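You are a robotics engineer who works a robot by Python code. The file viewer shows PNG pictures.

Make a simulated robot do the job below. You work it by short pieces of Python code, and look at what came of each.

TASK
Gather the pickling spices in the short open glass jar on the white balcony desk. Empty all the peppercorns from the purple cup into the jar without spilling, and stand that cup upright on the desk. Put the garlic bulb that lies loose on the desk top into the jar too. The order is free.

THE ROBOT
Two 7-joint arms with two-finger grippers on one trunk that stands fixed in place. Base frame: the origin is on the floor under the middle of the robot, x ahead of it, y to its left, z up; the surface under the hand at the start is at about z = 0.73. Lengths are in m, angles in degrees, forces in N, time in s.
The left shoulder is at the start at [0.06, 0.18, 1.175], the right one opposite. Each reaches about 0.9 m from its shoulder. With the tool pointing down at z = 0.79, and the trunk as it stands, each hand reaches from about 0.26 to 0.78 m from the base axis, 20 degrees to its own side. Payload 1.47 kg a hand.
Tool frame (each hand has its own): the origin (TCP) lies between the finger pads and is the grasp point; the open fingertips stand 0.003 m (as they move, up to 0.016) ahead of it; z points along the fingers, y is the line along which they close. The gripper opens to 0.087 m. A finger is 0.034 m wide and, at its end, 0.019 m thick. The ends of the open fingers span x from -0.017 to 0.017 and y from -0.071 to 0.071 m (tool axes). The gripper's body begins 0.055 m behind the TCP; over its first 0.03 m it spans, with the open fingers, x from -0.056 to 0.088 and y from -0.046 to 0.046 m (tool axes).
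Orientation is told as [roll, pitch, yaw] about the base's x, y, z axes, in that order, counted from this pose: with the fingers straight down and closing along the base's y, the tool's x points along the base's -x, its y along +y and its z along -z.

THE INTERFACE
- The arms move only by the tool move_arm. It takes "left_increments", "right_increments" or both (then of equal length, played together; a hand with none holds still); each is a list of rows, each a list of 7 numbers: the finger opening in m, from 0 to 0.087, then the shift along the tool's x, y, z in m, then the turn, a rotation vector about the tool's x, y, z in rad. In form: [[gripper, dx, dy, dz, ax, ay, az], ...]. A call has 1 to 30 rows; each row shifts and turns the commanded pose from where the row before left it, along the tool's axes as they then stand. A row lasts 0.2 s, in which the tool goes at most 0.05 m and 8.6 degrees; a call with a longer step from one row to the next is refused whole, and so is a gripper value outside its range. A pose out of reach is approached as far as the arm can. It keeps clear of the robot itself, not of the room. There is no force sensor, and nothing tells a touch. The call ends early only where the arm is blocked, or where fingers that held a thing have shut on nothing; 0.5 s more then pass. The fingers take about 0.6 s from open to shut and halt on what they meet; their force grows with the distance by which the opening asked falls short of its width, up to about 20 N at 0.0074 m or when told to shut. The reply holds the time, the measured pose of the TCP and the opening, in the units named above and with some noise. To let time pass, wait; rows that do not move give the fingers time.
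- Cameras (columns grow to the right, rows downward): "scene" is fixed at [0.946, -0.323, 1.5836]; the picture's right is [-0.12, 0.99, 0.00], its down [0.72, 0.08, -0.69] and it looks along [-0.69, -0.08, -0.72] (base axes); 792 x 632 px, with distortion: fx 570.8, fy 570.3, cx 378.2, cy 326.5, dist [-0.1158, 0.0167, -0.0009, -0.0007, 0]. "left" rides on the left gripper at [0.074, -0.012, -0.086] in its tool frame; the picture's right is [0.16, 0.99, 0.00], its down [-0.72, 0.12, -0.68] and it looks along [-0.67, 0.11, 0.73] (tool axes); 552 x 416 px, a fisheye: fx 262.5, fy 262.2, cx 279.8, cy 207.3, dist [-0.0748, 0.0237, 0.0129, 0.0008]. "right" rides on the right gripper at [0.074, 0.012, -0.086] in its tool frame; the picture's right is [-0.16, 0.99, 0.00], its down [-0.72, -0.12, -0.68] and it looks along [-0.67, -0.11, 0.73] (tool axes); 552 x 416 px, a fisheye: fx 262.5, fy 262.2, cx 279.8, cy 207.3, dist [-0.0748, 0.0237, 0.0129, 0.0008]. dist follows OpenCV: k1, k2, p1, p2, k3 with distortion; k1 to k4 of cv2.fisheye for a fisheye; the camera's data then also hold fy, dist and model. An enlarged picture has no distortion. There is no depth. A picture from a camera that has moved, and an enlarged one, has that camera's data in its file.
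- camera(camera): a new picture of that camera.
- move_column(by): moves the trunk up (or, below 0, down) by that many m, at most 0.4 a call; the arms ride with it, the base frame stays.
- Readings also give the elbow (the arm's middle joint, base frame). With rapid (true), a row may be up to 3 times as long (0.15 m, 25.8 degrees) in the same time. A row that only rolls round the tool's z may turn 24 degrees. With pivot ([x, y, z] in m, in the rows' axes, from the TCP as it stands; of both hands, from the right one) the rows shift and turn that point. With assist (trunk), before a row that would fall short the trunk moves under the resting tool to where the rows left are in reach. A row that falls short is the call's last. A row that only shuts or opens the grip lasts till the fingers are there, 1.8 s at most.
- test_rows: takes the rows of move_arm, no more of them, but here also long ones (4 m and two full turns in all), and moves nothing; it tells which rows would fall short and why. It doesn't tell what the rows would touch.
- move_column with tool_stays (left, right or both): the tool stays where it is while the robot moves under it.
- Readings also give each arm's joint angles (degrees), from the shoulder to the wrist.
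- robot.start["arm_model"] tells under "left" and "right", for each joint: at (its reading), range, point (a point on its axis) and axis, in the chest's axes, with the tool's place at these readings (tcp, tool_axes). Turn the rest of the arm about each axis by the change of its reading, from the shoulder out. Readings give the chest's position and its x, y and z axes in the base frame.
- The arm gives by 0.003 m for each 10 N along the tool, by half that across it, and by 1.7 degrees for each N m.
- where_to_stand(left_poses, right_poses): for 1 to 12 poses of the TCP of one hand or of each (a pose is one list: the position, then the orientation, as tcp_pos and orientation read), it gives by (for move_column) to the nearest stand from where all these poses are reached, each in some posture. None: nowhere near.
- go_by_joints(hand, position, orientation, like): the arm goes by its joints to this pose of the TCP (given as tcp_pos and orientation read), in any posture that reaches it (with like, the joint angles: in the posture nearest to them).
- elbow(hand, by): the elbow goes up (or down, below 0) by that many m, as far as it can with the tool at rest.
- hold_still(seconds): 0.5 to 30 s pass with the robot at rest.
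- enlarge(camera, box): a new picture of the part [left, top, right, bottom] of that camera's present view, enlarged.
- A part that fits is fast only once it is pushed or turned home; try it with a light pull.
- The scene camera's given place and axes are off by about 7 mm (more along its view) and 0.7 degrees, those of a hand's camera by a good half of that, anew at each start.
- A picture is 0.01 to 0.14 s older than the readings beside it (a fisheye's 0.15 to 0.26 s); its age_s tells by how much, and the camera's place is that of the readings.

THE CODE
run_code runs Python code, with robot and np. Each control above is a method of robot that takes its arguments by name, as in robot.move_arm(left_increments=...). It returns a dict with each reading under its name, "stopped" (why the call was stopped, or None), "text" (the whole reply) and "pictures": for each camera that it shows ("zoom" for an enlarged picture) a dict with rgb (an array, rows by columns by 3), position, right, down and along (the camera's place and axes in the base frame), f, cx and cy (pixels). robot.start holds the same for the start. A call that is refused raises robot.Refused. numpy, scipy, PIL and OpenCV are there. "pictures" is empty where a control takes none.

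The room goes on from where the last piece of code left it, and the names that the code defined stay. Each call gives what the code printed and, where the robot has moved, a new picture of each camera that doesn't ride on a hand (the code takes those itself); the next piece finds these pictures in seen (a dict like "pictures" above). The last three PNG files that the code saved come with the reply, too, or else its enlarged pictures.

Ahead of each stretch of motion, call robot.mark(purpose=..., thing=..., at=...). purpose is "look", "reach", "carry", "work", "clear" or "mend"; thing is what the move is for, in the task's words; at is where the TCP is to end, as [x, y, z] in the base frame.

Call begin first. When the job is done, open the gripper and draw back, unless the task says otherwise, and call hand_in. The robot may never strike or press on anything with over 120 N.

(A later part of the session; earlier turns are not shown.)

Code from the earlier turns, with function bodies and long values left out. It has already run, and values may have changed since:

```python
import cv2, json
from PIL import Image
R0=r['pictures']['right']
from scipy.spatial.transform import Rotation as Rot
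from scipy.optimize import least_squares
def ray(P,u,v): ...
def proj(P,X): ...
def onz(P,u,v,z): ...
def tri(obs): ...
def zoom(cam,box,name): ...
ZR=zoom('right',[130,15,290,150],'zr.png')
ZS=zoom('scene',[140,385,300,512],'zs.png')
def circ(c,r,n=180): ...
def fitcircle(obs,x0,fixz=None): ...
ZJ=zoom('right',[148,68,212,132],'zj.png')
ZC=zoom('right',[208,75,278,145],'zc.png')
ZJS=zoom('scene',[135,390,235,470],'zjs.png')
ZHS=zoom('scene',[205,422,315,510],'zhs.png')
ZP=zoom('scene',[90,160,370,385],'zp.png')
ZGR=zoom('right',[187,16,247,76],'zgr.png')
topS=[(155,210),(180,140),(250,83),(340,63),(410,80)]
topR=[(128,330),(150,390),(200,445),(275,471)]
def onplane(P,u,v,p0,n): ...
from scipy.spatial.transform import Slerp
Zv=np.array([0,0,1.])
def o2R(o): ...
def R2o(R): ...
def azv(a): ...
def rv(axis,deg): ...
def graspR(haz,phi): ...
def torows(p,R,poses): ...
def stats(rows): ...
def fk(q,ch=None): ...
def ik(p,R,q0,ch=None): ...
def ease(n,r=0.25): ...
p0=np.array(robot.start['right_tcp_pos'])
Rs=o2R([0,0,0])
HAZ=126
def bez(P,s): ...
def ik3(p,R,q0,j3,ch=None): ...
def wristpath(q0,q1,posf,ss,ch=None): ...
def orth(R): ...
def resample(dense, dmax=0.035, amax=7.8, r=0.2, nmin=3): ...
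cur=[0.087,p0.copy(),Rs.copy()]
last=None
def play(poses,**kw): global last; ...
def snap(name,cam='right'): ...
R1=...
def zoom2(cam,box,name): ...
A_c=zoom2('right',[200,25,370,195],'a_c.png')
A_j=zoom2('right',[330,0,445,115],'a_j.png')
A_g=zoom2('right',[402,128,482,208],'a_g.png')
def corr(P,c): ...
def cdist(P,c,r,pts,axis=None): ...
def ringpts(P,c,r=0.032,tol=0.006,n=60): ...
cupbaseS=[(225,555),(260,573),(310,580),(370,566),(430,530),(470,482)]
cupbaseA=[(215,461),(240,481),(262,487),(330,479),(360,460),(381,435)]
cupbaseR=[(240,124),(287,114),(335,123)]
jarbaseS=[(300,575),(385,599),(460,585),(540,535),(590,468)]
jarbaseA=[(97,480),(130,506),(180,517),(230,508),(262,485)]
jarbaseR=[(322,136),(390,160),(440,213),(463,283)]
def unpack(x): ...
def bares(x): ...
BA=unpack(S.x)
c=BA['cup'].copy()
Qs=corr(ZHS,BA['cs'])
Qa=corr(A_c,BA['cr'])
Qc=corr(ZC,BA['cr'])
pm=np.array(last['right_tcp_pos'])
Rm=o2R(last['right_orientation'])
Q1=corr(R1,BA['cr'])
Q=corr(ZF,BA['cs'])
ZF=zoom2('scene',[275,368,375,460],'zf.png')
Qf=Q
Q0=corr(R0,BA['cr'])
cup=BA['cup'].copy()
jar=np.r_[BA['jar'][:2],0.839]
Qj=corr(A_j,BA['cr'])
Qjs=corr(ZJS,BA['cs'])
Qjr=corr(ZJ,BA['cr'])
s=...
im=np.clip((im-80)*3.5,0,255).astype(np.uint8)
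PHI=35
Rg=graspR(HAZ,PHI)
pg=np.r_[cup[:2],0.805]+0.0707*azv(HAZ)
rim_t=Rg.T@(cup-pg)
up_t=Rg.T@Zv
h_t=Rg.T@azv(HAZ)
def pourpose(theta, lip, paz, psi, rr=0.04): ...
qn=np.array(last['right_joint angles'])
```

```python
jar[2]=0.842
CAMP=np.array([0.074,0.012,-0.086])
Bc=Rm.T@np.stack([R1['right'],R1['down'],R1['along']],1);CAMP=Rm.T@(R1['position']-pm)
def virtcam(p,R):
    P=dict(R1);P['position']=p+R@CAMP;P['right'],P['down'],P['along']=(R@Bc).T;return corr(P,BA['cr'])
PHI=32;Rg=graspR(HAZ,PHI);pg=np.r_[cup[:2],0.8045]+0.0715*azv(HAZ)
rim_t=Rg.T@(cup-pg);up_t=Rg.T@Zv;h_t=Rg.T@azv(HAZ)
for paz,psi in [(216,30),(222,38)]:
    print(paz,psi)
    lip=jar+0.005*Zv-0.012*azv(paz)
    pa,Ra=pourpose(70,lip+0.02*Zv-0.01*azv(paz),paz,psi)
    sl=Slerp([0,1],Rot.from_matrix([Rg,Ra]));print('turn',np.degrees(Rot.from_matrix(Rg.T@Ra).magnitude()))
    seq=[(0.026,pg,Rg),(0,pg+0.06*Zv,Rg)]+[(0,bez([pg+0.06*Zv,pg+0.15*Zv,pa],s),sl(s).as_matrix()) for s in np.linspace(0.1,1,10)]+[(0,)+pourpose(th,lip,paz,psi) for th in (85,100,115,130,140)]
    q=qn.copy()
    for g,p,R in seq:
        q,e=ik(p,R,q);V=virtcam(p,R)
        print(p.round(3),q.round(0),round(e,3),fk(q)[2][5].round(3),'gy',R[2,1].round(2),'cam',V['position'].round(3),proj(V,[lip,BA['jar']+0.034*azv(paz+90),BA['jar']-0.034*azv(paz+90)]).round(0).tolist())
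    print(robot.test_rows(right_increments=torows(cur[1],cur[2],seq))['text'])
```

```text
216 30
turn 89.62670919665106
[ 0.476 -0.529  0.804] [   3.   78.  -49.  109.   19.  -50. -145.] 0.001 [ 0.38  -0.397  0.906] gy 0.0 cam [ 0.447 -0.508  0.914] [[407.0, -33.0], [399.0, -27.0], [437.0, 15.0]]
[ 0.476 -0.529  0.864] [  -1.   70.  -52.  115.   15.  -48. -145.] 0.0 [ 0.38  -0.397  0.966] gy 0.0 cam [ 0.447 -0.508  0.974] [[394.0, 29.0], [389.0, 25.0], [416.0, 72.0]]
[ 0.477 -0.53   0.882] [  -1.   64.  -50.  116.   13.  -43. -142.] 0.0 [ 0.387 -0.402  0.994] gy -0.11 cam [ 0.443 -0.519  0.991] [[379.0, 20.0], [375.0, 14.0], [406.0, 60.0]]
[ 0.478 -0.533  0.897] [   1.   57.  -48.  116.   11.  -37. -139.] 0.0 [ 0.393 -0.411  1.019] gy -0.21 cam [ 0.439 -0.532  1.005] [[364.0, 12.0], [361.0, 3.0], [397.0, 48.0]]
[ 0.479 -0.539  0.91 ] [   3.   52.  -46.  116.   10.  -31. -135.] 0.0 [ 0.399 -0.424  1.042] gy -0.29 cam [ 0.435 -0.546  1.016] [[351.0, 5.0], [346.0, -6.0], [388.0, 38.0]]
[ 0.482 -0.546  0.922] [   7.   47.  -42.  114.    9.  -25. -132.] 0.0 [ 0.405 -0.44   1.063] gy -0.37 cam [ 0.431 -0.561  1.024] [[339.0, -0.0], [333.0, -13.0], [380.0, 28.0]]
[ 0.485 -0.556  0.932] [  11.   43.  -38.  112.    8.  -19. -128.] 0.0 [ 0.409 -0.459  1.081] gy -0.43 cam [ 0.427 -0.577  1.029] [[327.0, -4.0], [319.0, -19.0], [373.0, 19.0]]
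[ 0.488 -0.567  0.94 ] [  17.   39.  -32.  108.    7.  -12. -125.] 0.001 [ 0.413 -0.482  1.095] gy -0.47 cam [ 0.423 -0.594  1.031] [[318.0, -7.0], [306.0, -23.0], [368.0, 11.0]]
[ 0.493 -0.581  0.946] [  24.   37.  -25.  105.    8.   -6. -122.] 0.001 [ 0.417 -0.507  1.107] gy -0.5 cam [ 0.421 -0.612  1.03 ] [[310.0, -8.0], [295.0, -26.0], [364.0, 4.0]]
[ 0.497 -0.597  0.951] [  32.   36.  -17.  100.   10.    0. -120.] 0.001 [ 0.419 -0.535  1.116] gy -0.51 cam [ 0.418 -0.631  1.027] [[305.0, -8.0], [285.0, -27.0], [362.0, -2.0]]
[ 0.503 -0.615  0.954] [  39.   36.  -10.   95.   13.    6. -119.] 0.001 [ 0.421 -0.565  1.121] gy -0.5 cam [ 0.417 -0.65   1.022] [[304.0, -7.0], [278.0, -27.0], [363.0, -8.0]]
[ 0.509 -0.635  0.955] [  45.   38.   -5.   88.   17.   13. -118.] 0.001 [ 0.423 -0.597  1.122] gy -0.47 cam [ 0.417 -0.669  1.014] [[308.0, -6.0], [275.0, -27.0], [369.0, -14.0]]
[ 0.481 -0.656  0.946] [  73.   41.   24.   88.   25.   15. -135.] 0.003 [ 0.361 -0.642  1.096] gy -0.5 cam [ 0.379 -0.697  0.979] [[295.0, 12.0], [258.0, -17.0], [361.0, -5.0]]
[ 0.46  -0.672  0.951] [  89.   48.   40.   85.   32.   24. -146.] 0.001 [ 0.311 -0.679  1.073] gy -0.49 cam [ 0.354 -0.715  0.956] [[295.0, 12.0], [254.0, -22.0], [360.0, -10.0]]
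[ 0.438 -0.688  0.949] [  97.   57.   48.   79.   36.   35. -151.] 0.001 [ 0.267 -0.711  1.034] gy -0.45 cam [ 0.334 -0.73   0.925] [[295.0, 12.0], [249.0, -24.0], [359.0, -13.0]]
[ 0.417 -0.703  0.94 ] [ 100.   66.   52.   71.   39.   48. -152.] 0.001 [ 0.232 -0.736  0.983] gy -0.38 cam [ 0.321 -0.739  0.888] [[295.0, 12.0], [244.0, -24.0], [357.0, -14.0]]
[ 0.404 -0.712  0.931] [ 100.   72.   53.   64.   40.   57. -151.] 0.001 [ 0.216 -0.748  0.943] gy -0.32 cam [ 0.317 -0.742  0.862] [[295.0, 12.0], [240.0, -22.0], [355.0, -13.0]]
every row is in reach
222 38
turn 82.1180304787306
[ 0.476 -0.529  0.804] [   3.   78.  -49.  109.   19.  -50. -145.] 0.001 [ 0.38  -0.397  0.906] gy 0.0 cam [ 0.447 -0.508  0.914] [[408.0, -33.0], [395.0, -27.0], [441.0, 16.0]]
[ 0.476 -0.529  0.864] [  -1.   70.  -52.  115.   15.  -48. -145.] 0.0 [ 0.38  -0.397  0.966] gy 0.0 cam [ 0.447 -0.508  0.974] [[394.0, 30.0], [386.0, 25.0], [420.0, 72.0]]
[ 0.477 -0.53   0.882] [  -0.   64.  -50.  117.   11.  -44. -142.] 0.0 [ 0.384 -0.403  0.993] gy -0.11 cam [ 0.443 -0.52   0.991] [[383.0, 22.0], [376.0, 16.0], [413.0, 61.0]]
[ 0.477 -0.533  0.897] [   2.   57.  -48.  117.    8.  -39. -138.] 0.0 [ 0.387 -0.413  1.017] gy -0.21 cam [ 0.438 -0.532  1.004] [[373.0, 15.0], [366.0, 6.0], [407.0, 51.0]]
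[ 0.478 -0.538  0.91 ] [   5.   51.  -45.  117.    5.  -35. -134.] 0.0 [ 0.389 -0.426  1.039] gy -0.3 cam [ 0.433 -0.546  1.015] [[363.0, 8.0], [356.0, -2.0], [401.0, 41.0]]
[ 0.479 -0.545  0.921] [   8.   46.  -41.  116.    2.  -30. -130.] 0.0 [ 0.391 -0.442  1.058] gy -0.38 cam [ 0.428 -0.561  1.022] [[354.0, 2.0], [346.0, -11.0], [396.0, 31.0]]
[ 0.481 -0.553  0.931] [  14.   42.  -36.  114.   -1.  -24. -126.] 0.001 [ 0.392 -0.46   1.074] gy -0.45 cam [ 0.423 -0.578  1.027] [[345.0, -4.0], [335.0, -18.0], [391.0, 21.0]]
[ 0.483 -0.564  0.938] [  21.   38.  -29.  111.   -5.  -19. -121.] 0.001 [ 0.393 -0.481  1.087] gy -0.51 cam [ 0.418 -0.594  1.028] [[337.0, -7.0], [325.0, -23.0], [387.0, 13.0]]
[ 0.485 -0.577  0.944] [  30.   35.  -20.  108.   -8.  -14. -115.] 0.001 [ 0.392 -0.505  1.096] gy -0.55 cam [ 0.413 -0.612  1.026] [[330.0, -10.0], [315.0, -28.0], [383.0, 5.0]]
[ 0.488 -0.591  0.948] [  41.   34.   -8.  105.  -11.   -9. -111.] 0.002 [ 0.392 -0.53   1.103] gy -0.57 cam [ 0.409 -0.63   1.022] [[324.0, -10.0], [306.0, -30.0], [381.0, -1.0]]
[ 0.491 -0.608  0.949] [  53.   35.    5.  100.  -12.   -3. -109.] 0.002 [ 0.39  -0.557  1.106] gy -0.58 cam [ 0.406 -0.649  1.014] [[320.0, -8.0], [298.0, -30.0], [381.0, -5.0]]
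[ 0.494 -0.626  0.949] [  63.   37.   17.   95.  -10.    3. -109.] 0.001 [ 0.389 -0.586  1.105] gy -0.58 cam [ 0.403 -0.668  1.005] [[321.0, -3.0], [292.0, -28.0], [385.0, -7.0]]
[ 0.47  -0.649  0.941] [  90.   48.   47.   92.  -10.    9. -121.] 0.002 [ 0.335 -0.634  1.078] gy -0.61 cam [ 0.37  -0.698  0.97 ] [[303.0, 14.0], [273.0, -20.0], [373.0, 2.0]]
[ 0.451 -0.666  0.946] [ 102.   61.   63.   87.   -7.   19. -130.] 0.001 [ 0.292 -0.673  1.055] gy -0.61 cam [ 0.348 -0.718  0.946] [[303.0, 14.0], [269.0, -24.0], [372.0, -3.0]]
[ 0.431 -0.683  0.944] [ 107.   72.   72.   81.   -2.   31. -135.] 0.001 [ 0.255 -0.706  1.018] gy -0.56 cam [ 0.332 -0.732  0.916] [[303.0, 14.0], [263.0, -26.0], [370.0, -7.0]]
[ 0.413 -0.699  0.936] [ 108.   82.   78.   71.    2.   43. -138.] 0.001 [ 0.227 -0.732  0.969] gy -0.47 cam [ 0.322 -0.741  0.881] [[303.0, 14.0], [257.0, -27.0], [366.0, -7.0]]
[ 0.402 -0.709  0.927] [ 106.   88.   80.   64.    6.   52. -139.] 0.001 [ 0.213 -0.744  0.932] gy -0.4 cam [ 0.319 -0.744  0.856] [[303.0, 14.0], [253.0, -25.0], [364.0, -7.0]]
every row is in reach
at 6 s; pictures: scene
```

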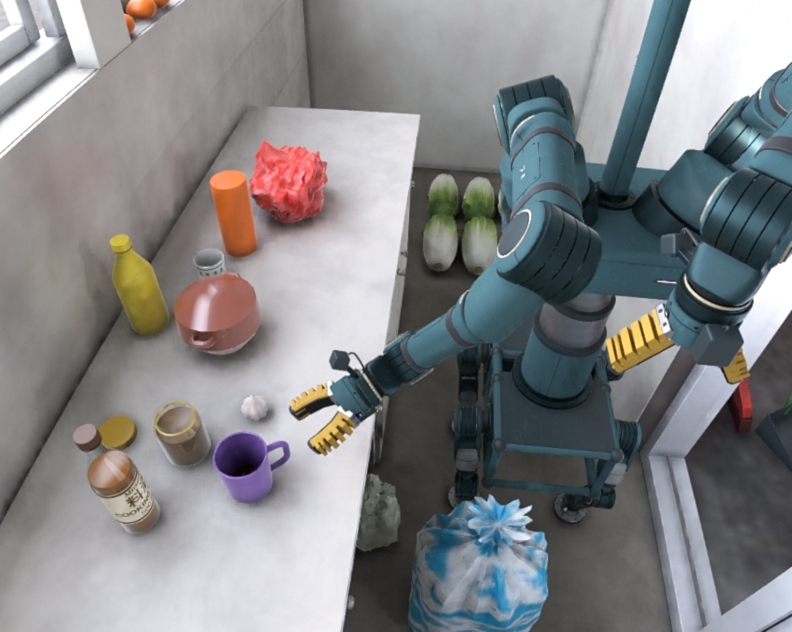

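```python
def rectify(Q,rgb,c,h,r0=0.03,r1=0.10,z0=0.74,z1=0.84,s=8000):
    rr,zz=np.meshgrid(np.arange(r0,r1,1/s),np.arange(z1,z0,-1/s))
    X=np.r_[c[:2],0]+rr.reshape(-1,1)*h+zz.reshape(-1,1)*Zv
    U=proj(Q,X).astype(np.float32).reshape(rr.shape+(2,))
    im=cv2.remap(rgb,U[...,0],U[...,1],cv2.INTER_LINEAR)
    for k in np.arange(r0,r1,0.01): x=int(round((k-r0)*s));cv2.line(im,(x,0),(x,im.shape[0]),(0,160,0),1);cv2.putText(im,'%.2f'%k,(x+2,12),0,0.4,(255,0,0))
    for k in np.arange(z1,z0,-0.01): y=int(round((z1-k)*s));cv2.line(im,(0,y),(im.shape[1],y),(0,160,0),1);cv2.putText(im,'%.2f'%k,(im.shape[1]-40,y-2),0,0.4,(255,0,0))
    return im
Image.fromarray(rectify(Qs,ZHS['rgb'],cup,azv(126))).save('o.png')
hn=np.cross(Zv,azv(126))
for (u1,u2,v,z) in [(253,299,385,0.8115),(262,311,460,0.798),(276,318,505,0.777)]:
    a,b=onz(Qa,u1,v,z),onz(Qa,u2,v,z);print((a-cup)@hn,(b-cup)@hn)
print('pot',tri([(corr(ZP,BA['cs']),330,517),(corr(ZR,BA['cr']),78,120)]))
```

```text
-0.005831786506122615 0.005423116215329929
-0.006387716545596941 0.006060690994293775
-0.005547980862661553 0.006333567488469404
pot (array([ 0.2985223 , -0.72574924,  0.82133991]), [0.0019274534134666361, 0.0019274534134667892])
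at 6 s; pictures: o.png
```

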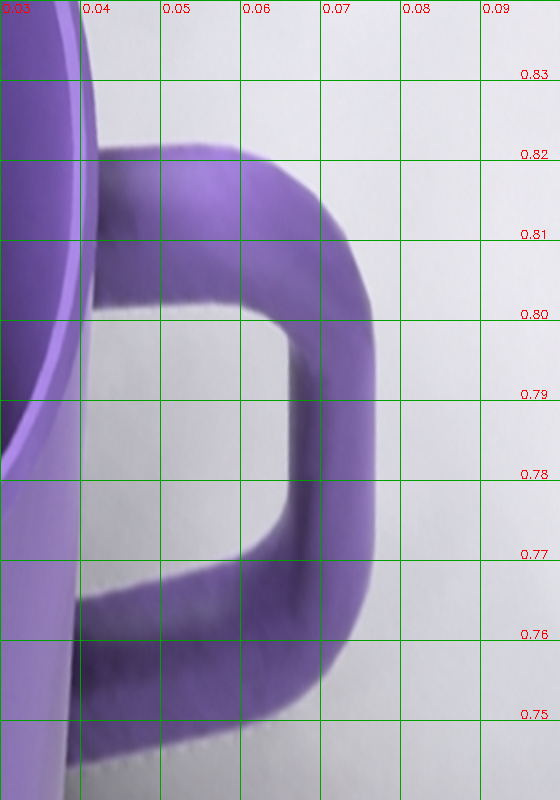

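```python
PHI=28;Rg=graspR(HAZ,PHI);pg=np.r_[cup[:2],0.803]+0.0722*azv(HAZ)
def line(a,b,n=20,via=None):
    sl=Slerp([0,1],Rot.from_matrix([a[2],b[2]]))
    return [(a[0]+(b[0]-a[0])*s,bez([a[1]]+(via or [])+[b[1]],s),sl(s).as_matrix()) for s in np.linspace(0,1,n+1)]
robot.mark(purpose='reach',thing='purple cup',at=[float(v) for v in pg])
play(resample(line(cur,(0.024,pg,Rg)),dmax=0.013,amax=4,r=0.3))
R2=snap('r2.png');ZF2=zoom2('scene',[215,390,355,502],'zf.png')
pm2=np.array(last['right_tcp_pos']);Rm2=o2R(last['right_orientation'])
```

```text
(6, np.float64(0.0115), np.float64(1.89))
stopped None t 7.2 pos [ 0.4768 -0.5295  0.804 ] err [ 0.0008 -0.0011  0.001 ] [-0.06  0.25 -0.24] open 0.0267 q [2.7, 81.6, -49.6, 107.2, 23.3, -52.7, -145.4] chest [0.0297, -0.0009, 1.1778]
at 7 s; pictures: scene, r2.png, zf.png
```

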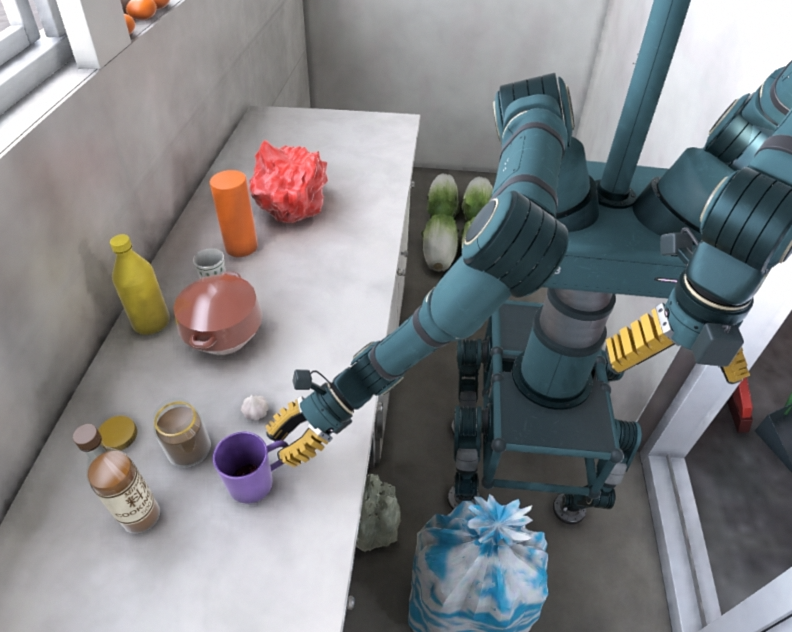

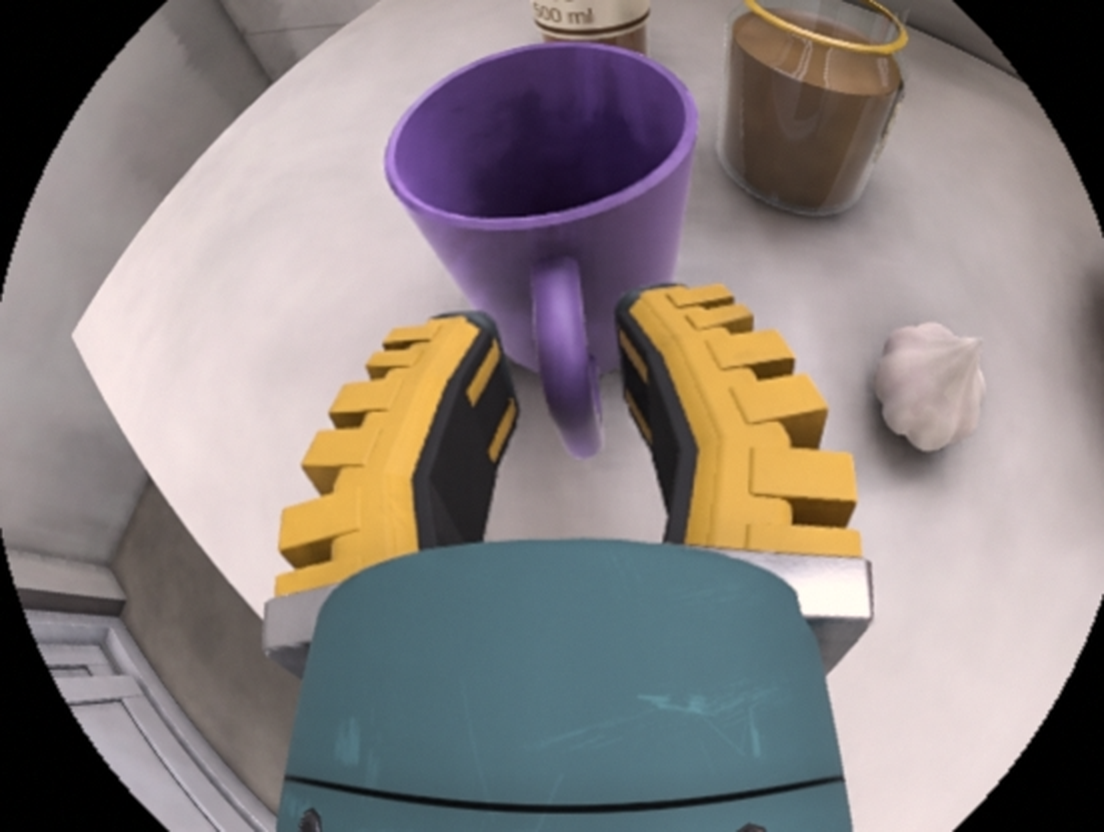

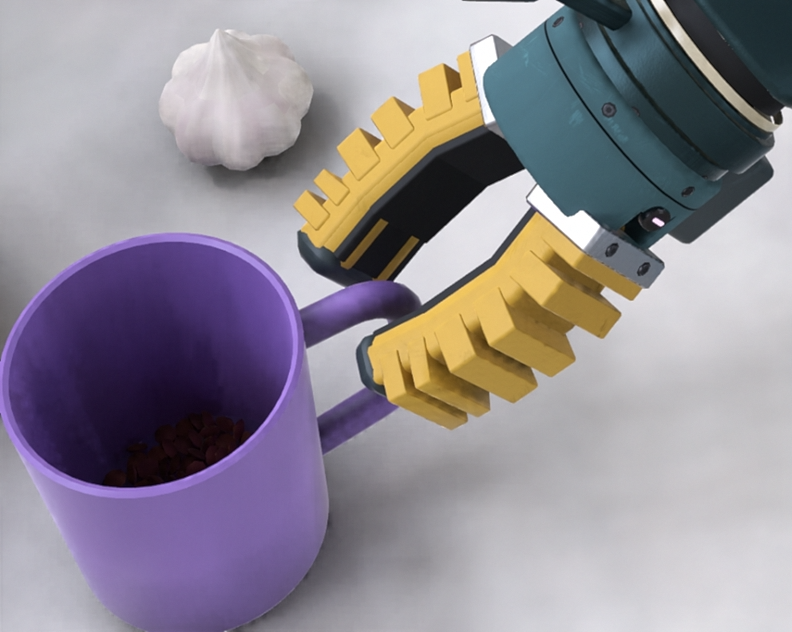

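```python
B_c=zoom2('right',[185,0,360,175],'b_c.png')
B_f=zoom2('right',[215,115,350,250],'b_f.png')
Qb=corr(B_f,BA['cr']);Qf2=corr(ZF2,BA['cs'])
hl=[(0.042,0.812),(0.05,0.812),(0.056,0.812),(0.062,0.8108),(0.067,0.8075),(0.0703,0.803),(0.0715,0.797),(0.0715,0.7885),(0.0715,0.773)]
HL=np.array([np.r_[cup[:2],z]+r*azv(HAZ) for r,z in hl])
print(((HL-pm2)@Rm2).round(4))
im=B_f['rgb'].copy()
for u in proj(Qb,HL): cv2.circle(im,tuple(int(a) for a in u),2,(0,255,0),-1)
for sy in (-1,1):
    for z in (0.008,):
        for u in proj(Qb,np.array([pm2+Rm2@[x,sy*0.0135,z] for x in np.linspace(-0.015,0.015,7)])): cv2.circle(im,tuple(int(a) for a in u),2,(255,0,0),-1)
Image.fromarray(im).save('b_f.png')
im=ZF2['rgb'].copy()
for u in proj(Qf2,HL): cv2.circle(im,tuple(int(a) for a in u),2,(0,255,0),-1)
for sy in (-1,1):
    for u in proj(Qf2,np.array([pm2+Rm2@[x,sy*0.0135,0.008] for x in np.linspace(-0.015,0.015,7)])): cv2.circle(im,tuple(int(a) for a in u),2,(255,0,0),-1)
Image.fromarray(im).save('zf.png')
im=B_c['rgb'].copy()
for u in proj(corr(B_c,BA['cr']),circ(cup,BA['rc'],36)): cv2.circle(im,tuple(int(a) for a in u),1,(0,255,0),-1)
Image.fromarray(im).save('b_c.png')
```

```text
[[ 0.0206 -0.0001  0.0216]
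 [ 0.0169 -0.      0.0146]
 [ 0.014  -0.      0.0093]
 [ 0.0101  0.      0.0046]
 [ 0.0049  0.      0.0017]
 [-0.0006  0.      0.0009]
 [-0.0065 -0.      0.0027]
 [-0.014  -0.      0.0067]
 [-0.0277 -0.0001  0.014 ]]
at 7 s; pictures: b_f.png, zf.png, b_c.png
```

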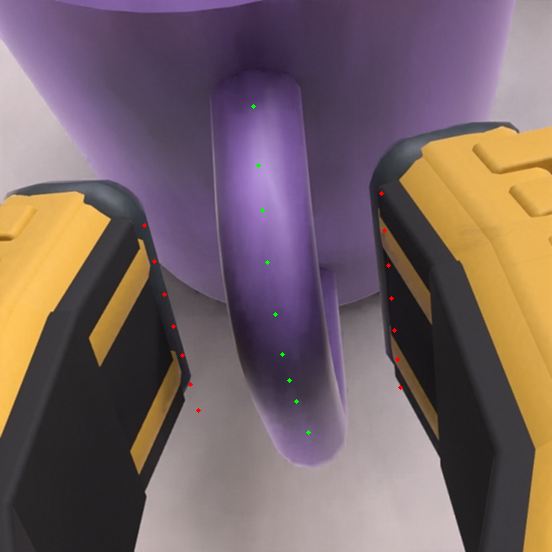

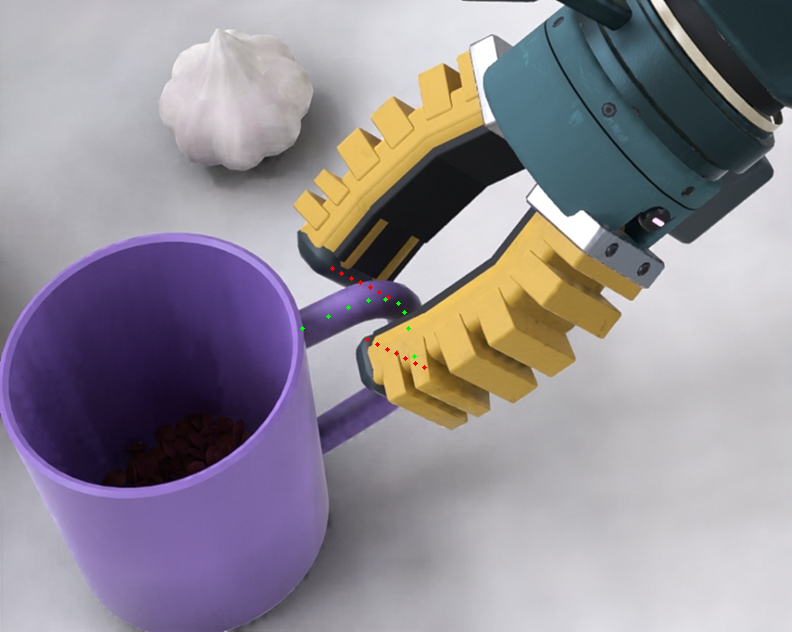

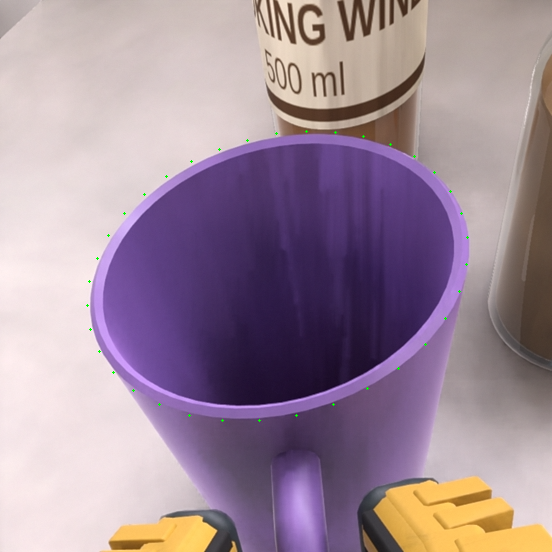

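```python
play([(0.0,cur[1],cur[2])])
C_f=zoom2('right',[215,115,350,250],'c_f.png')
C_c=zoom2('right',[185,0,360,175],'c_c.png')
ZF3=zoom2('scene',[205,390,355,510],'zf.png')
pm3=np.array(last['right_tcp_pos']);Rm3=o2R(last['right_orientation'])
```

```text
(1, np.float64(0.0), np.float64(0.0))
stopped None t 7.9 pos [ 0.4764 -0.5292  0.8043] err [ 0.0004 -0.0008  0.0013] [-0.06  0.25 -0.24] open 0.0065 q [2.6, 81.6, -49.6, 107.4, 23.3, -52.8, -145.4] chest [0.0298, -0.0007, 1.1775]
at 8 s; pictures: scene, c_f.png, c_c.png, zf.png
```

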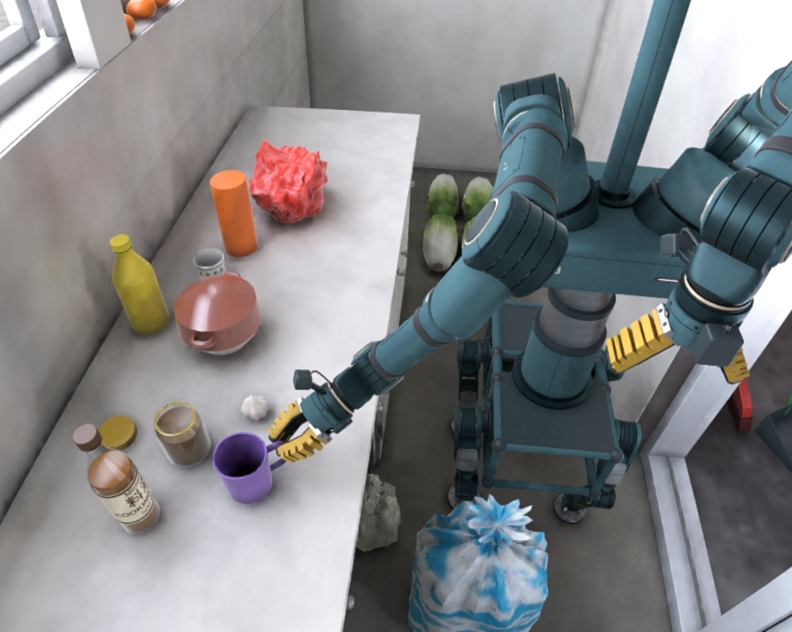

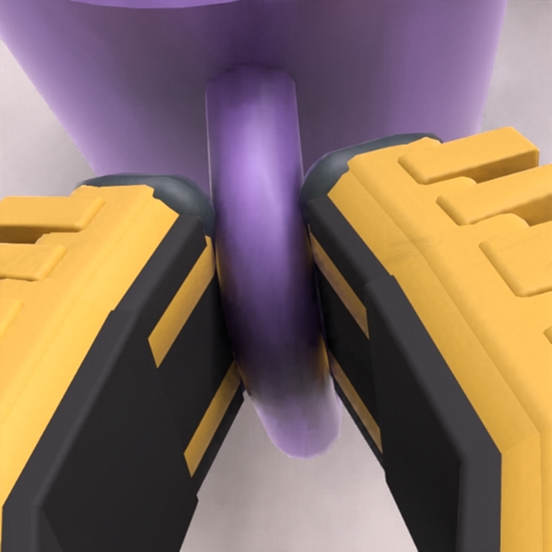

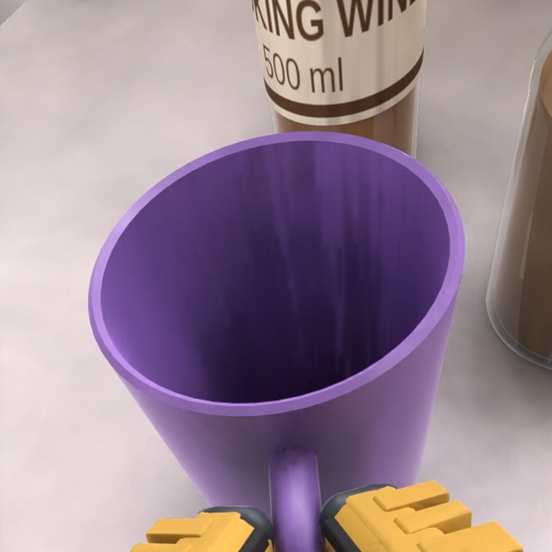

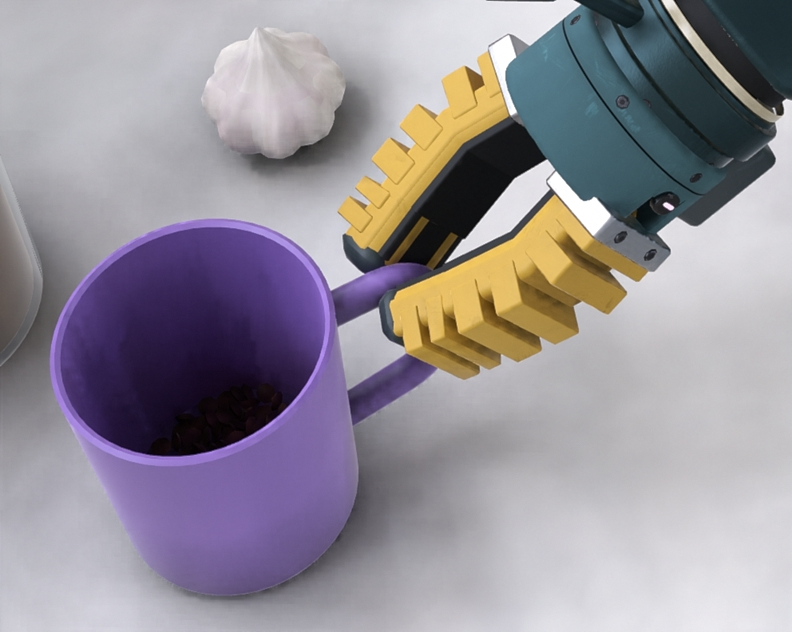

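```python
rim_t=Rm3.T@(cup-pm3);up_t=Rm3.T@Zv;h_t=Rm3.T@azv(HAZ)
PAZ,PSI=212,35
pa,Ra=pourpose(65,jar+0.03*Zv-0.02*azv(PAZ),PAZ,PSI)
robot.mark(purpose='carry',thing='purple cup',at=[float(v) for v in pa])
play(resample(line(cur,(0,pg+0.05*Zv,Rg)),dmax=0.013,amax=4,r=0.35))
D_c=zoom2('right',[185,0,360,175],'d_c.png')
ZF4=zoom2('scene',[180,370,350,505],'zf.png')
R4=snap('r4.png')
pm4=np.array(last['right_tcp_pos']);Rm4=o2R(last['right_orientation'])
```

```text
(6, np.float64(0.0128), np.float64(0.0))
stopped None t 9.4 pos [ 0.4767 -0.527   0.8538] err [0.0007 0.0014 0.0008] [ 0.16  0.29 -0.06] open 0.0052 q [-1.3, 75.4, -52.3, 113.6, 19.8, -51.7, -144.5] chest [0.03, -0.001, 1.1774]
at 9 s; pictures: scene, d_c.png, zf.png, r4.png
```

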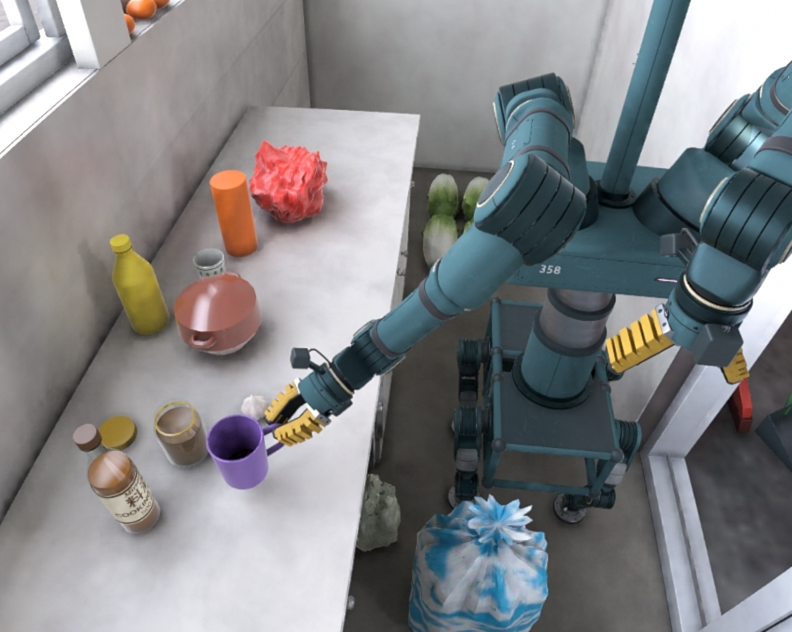

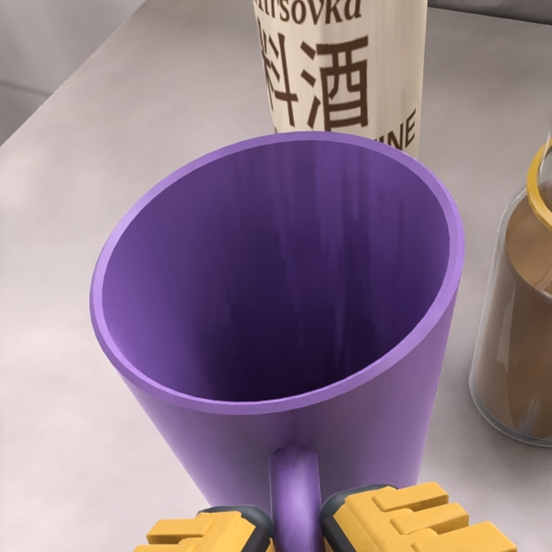

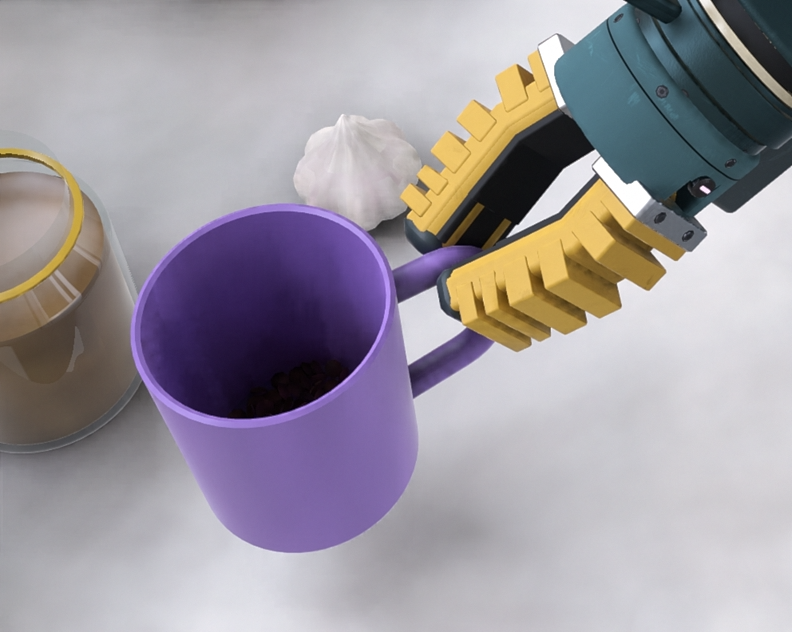

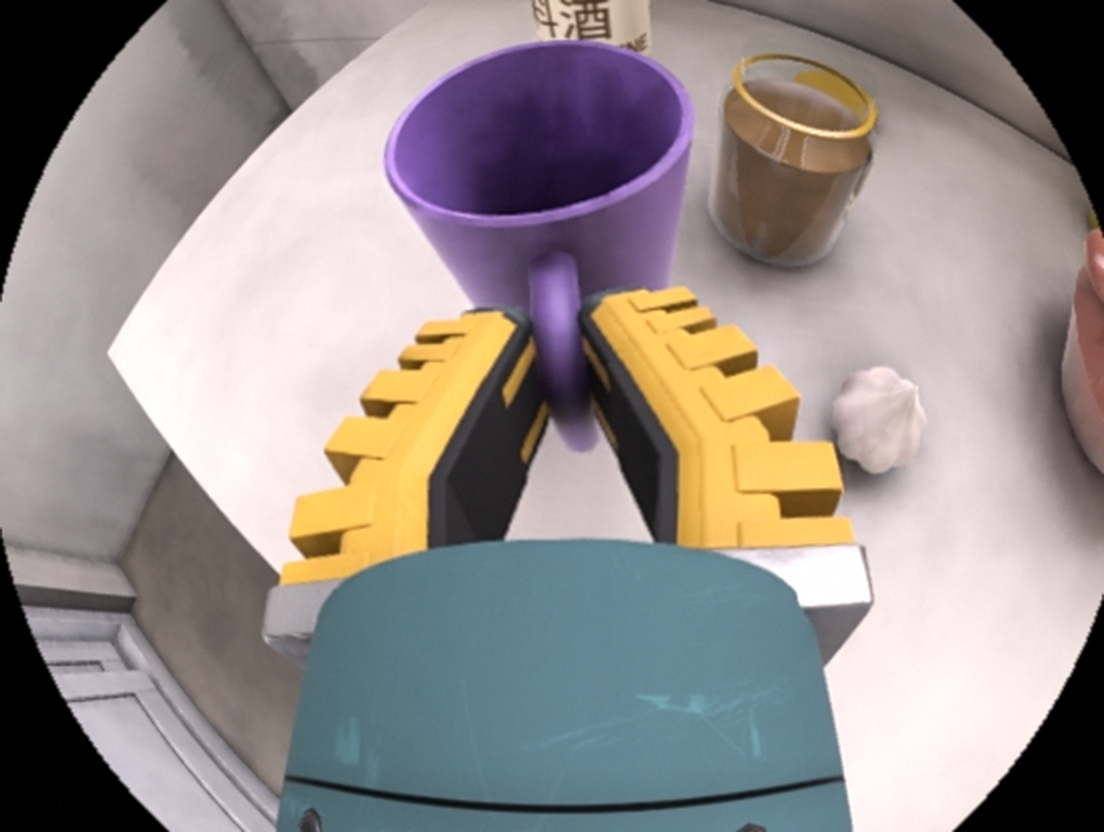

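```python
from scipy.ndimage import map_coordinates,gaussian_filter1d
D_j=zoom2('right',[340,5,460,140],'d_j.png')
D_g=zoom2('right',[402,172,478,248],'d_g.png')
def circ3(c,r,axis,n):
    C=circ(c,r,n)
    if axis is not None: C=(C-c)@Rot.align_vectors([axis],[Zv])[0].as_matrix().T+c
    return C
def edges(P,Q,c,r,mode,axis=None,w=0.0035,n=48):
    U=proj(Q,circ3(c,r,axis,n));T=np.roll(U,-1,0)-np.roll(U,1,0);N=np.c_[T[:,1],-T[:,0]];N/=np.linalg.norm(N,axis=1)[:,None]
    if np.mean(np.sum(N*(U-U.mean(0)),1))<0:N=-N
    s=Q['f']/((c-Q['position'])@Q['along']);t=np.arange(-w*s,w*s,0.25);H,W=P['rgb'].shape[:2];rgb=P['rgb'].astype(float);out=[]
    hsv=cv2.cvtColor(P['rgb'],cv2.COLOR_RGB2HSV)
    ch={'ring':((hsv[...,0]>=18)&(hsv[...,0]<=32)&(hsv[...,1]>105)).astype(float),'inner':np.log(rgb.mean(2)+20)}[mode]
    for u,nn in zip(U,N):
        L=u+t[:,None]*nn
        if L.min()<1 or L[:,0].max()>W-2 or L[:,1].max()>H-2: continue
        f=map_coordinates(ch,[L[:,1],L[:,0]],order=1)
        if mode=='ring':
            wd=f.sum()*0.25/s
            if 0.0018<wd<0.0052 and f[0]<.5 and f[-1]<.5: out.append(u+nn*(f@t)/f.sum())
        else:
            g=gaussian_filter1d(f,3,order=1);pur=map_coordinates(rgb[...,2]-rgb[...,1],[L[:,1]+3*nn[1],L[:,0]+3*nn[0]],order=1,mode='nearest')>35
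            g=g*pur;i=g.argmax()
            if g[i]>0.012 and 2<i<len(t)-3: out.append(L[i])
    return np.array(out)
rim4=pm4+Rm4@rim_t
OB=[]  # (cam, stop, picture, what, pts)
def addob(k,stop,P,w,c=None,axis=None):
    Q=corr(P,BA['c'+k])
    pts=edges(P,Q,BA['jar'],0.0322,'ring',w=0.005) if w=='jar' else edges(P,Q,cup if c is None else c,0.0388,'inner',axis=axis)
    OB.append((k,stop,P,w,pts));print(k,stop,w,len(pts))
for k,st,P in [('s',None,ZJS),('s',None,ZS),('r',0,ZJ),('r',1,A_j),('r',4,D_j)]: addob(k,st,P,'jar')
for k,st,P in [('s',None,ZHS),('r',0,ZC),('r',1,A_c),('r',2,B_c)]: addob(k,st,P,'cup')
addob('r',4,D_c,'held',rim4);addob('s',4,ZF4,'held',rim4)
STOPS={0:(p0,o2R(robot.start['right_orientation'])),1:(pm,Rm),2:(pm2,Rm2),4:(pm4,Rm4)}
tiles=[]
for k,st,P,w,pts in OB:
    im=P['rgb'].copy()
    for u in pts: cv2.circle(im,tuple(int(round(a)) for a in u),2,(0,255,0),-1)
    tiles.append(cv2.resize(im,(400,400)))
tiles.append(np.zeros_like(tiles[0]))
Image.fromarray(np.vstack([np.hstack(tiles[i:i+4]) for i in (0,4,8)])).save('o.png')
```

```text
s None jar 41
s None jar 41
r 0 jar 40
r 1 jar 42
r 4 jar 21
s None cup 48
r 0 cup 48
r 1 cup 48
r 2 cup 48
r 4 held 48
s 4 held 48
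at 9 s; pictures: d_j.png, d_g.png, o.png
```

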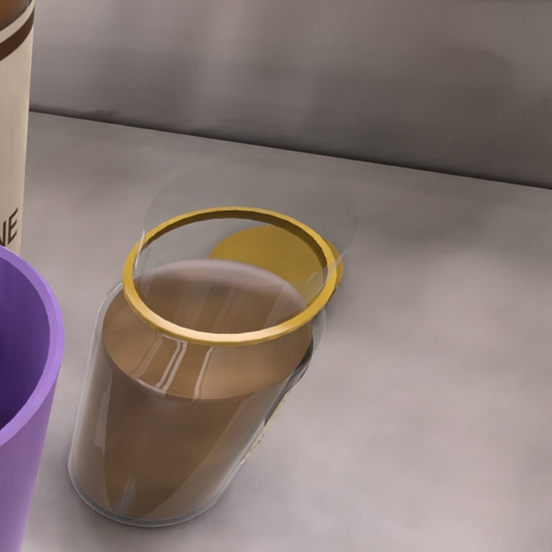

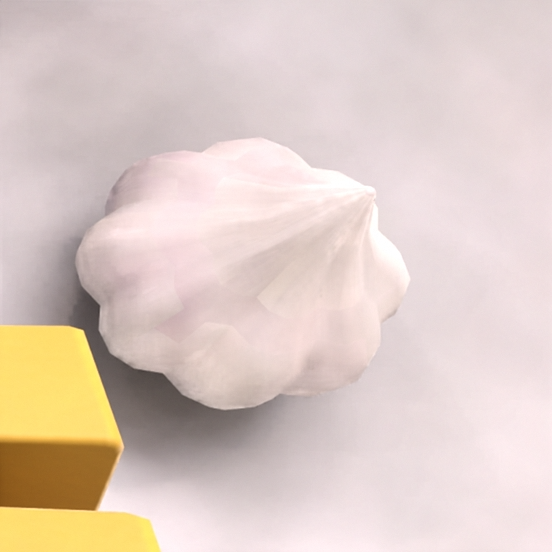

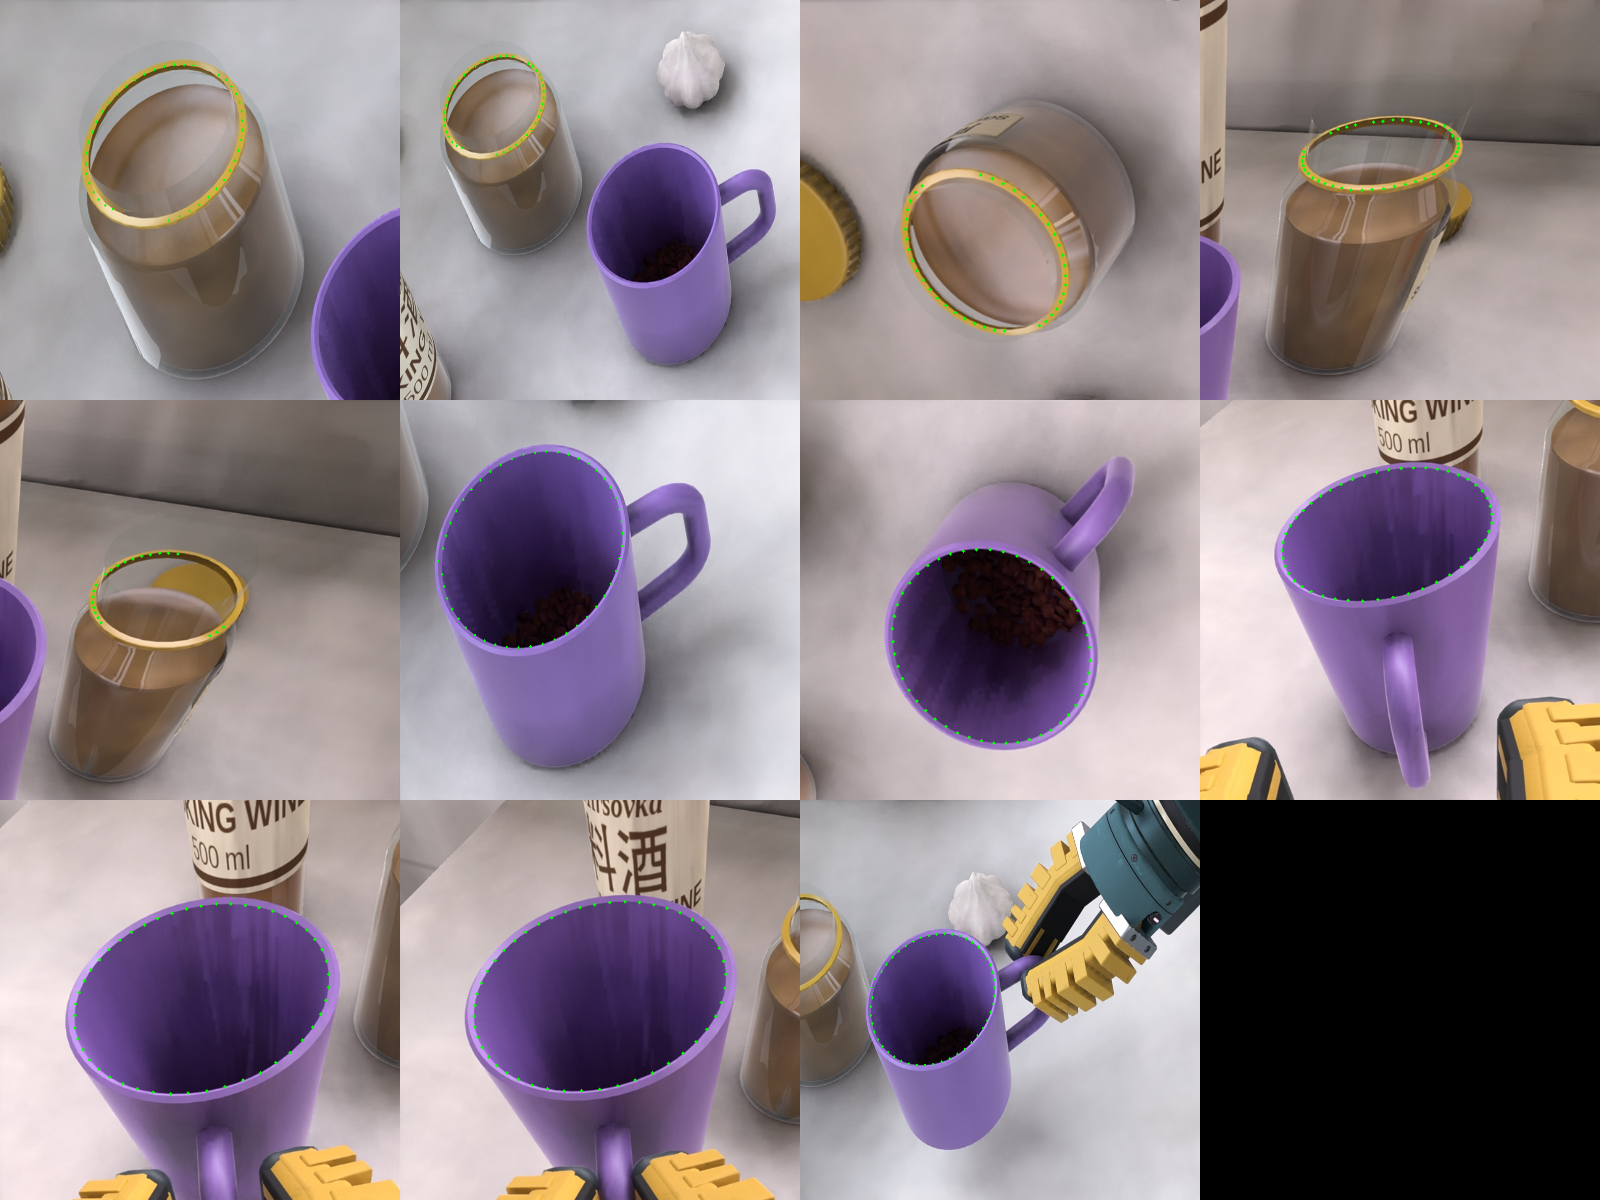

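```python
GP=[('r',1,A_g,(346,156)),('r',0,ZGR,(272,333)),('s',None,ZS,(563,51)),('r',4,D_g,(372,190))]
BASES=[('s',None,ZHS,'cupb',cupbaseS),('r',1,A_c,'cupb',cupbaseA),('r',0,ZC,'cupb',cupbaseR),('s',None,ZJS,'jarb',jarbaseS),('r',1,A_j,'jarb',jarbaseA),('r',0,ZJ,'jarb',jarbaseR),
 ('s',None,ZJS,'top',topS),('r',0,ZJ,'top',topR),('r',4,D_j,'top',[(142,225),(160,185),(245,158),(320,174),(358,218),(345,252)])]
def solve(extra=[]):
    held=sorted({st for k,st,P,w,pts in OB if w=='held'})
    V=dict(cs=BA['cs'],cr=BA['cr'],cup=BA['cup'],ri=[0.0385],jar=BA['jar'],rj=[0.032],gt=BA['gt'],zd=[0.738],rcb=[0.0365],rjb=[0.0395],top=[0.842,0.031])
    for s in STOPS: V['n%d'%s]=np.zeros(6)
    for s in held: V['h%d'%s]=np.zeros(5)
    keys=list(V);idx=np.cumsum([0]+[len(V[k]) for k in keys])
    un=lambda x:{k:x[a:b] for k,a,b in zip(keys,idx,idx[1:])}
    e1,e2=h_t,np.cross(up_t,h_t)
    def stoppose(d,s):
        n=d['n%d'%s];D=Rot.from_rotvec(n[3:]).as_matrix();return STOPS[s][0]+n[:3],D@STOPS[s][1],D
    def cam(d,k,st,P):
        Q=corr(P,d['c'+k])
        if k=='r':
            p,R,D=stoppose(d,st);Q['position']=p+D@(Q['position']-STOPS[st][0])
            for a in ('right','down','along'):Q[a]=D@Q[a]
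        return Q
    def heldpose(d,st):
        p,R,D=stoppose(d,st);h=d['h%d'%st];a=up_t+h[3]*e1+h[4]*e2;return p+R@(rim_t+h[:3]),R@a/np.linalg.norm(a)
    def res(x,show=False):
        d=un(x);out=[d['cs'][:3]/0.006,d['cs'][3:]/0.009,d['cr'][:3]/0.003,d['cr'][3:]/0.006]
        for s in STOPS: out+=[d['n%d'%s][:3]/0.0007,d['n%d'%s][3:]/0.002]
        for s in held: out+=[d['h%d'%s][:3]/0.004,d['h%d'%s][3:]/0.03]
        for k,st,P,w,pts in OB+BASES:
            Q=cam(d,k,st,P);ax=None
            if w=='held': c,ax=heldpose(d,st);r=d['ri'][0]
            elif w=='heldb': c,ax=heldpose(d,st);c=c-ax*(d['cup'][2]-d['zd'][0]);r=d['rcb'][0]
            else: c,r={'cup':(d['cup'],d['ri'][0]),'jar':(d['jar'],d['rj'][0]),'cupb':(np.r_[d['cup'][:2],d['zd']],d['rcb'][0]),'jarb':(np.r_[d['jar'][:2],d['zd']+0.002],d['rjb'][0]),'top':(np.r_[d['jar'][:2],d['top'][0]],d['top'][1])}[w]
            e=cdist(Q,c,r,pts,ax)/Q['f']*((c-Q['position'])@Q['along'])
            if show: print(k,st,w,round(float(np.sqrt((e**2).mean()))*1000,2),end='; ')
            out.append(e/(0.0005 if w in('cup','held') else 0.001))
        for k,st,P,uv in GP:
            Q=cam(d,k,st,P);c=d['gt'];out.append((proj(Q,c)[0]-uv)/Q['f']*((c-Q['position'])@Q['along'])/0.0006)
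        return np.concatenate(out)
    S=least_squares(res,np.concatenate([np.array(V[k],float) for k in keys]),x_scale=0.003,loss='soft_l1',f_scale=2,max_nfev=30)
    res(S.x,True);print();d=un(S.x);sd=un(np.sqrt(np.diag(np.linalg.inv(S.jac.T@S.jac))))
    for k in d: print(k,d[k].round(4),sd[k].round(4))
    return d,cam,heldpose
np.set_printoptions(suppress=True)
B2,camf,heldf=solve()
```

```text
s None jar 0.31; s None jar 0.3; r 0 jar 0.24; r 1 jar 0.39; r 4 jar 0.25; s None cup 0.25; r 0 cup 0.06; r 1 cup 0.12; r 2 cup 0.15; r 4 held 0.06; s 4 held 0.38; s None cupb 0.41; r 1 cupb 0.26; r 0 cupb 0.32; s None jarb 0.42; r 1 jarb 0.54; r 0 jarb 0.5; s None top 0.5; r 0 top 1.02; r 4 top 0.72; 
cs [-0.0036  0.0013 -0.0033  0.002   0.0031  0.0001] [0.003  0.0031 0.0029 0.003  0.0038 0.0035]
cr [-0.0002  0.0005 -0.0005  0.0037 -0.0084  0.0018] [0.001  0.001  0.0021 0.0022 0.0023 0.0038]
cup [ 0.5178 -0.5873  0.8277] [0.0013 0.001  0.0019]
ri [0.0389] [0.0001]
jar [ 0.465  -0.7123  0.826 ] [0.0014 0.0013 0.0019]
rj [0.0321] [0.0001]
gt [ 0.3771 -0.6128  0.7902] [0.0014 0.0013 0.0021]
zd [0.7366] [0.0023]
rcb [0.0365] [0.0005]
rjb [0.0397] [0.0006]
top [0.841 0.031] [0.002  0.0004]
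n0 [ 0.      0.     -0.0001 -0.0013 -0.0001  0.0028] [0.0007 0.0007 0.0007 0.002  0.0019 0.0022]
n1 [-0.0001 -0.0003  0.0001  0.0032  0.0002 -0.0017] [0.0005 0.0005 0.0005 0.0021 0.0017 0.0019]
n2 [-0.0002  0.0002  0.0007 -0.0023 -0.0015 -0.    ] [0.0005 0.0005 0.0005 0.0022 0.002  0.002 ]
n4 [ 0.0003  0.0001 -0.0007  0.0005 -0.0011 -0.0004] [0.0005 0.0005 0.0006 0.0018 0.0019 0.0018]
h4 [-0.0006  0.0022  0.0016 -0.0017 -0.0011] [0.0013 0.0009 0.0019 0.0041 0.0041]
at 9 s; pictures: none, as the robot has not moved
```

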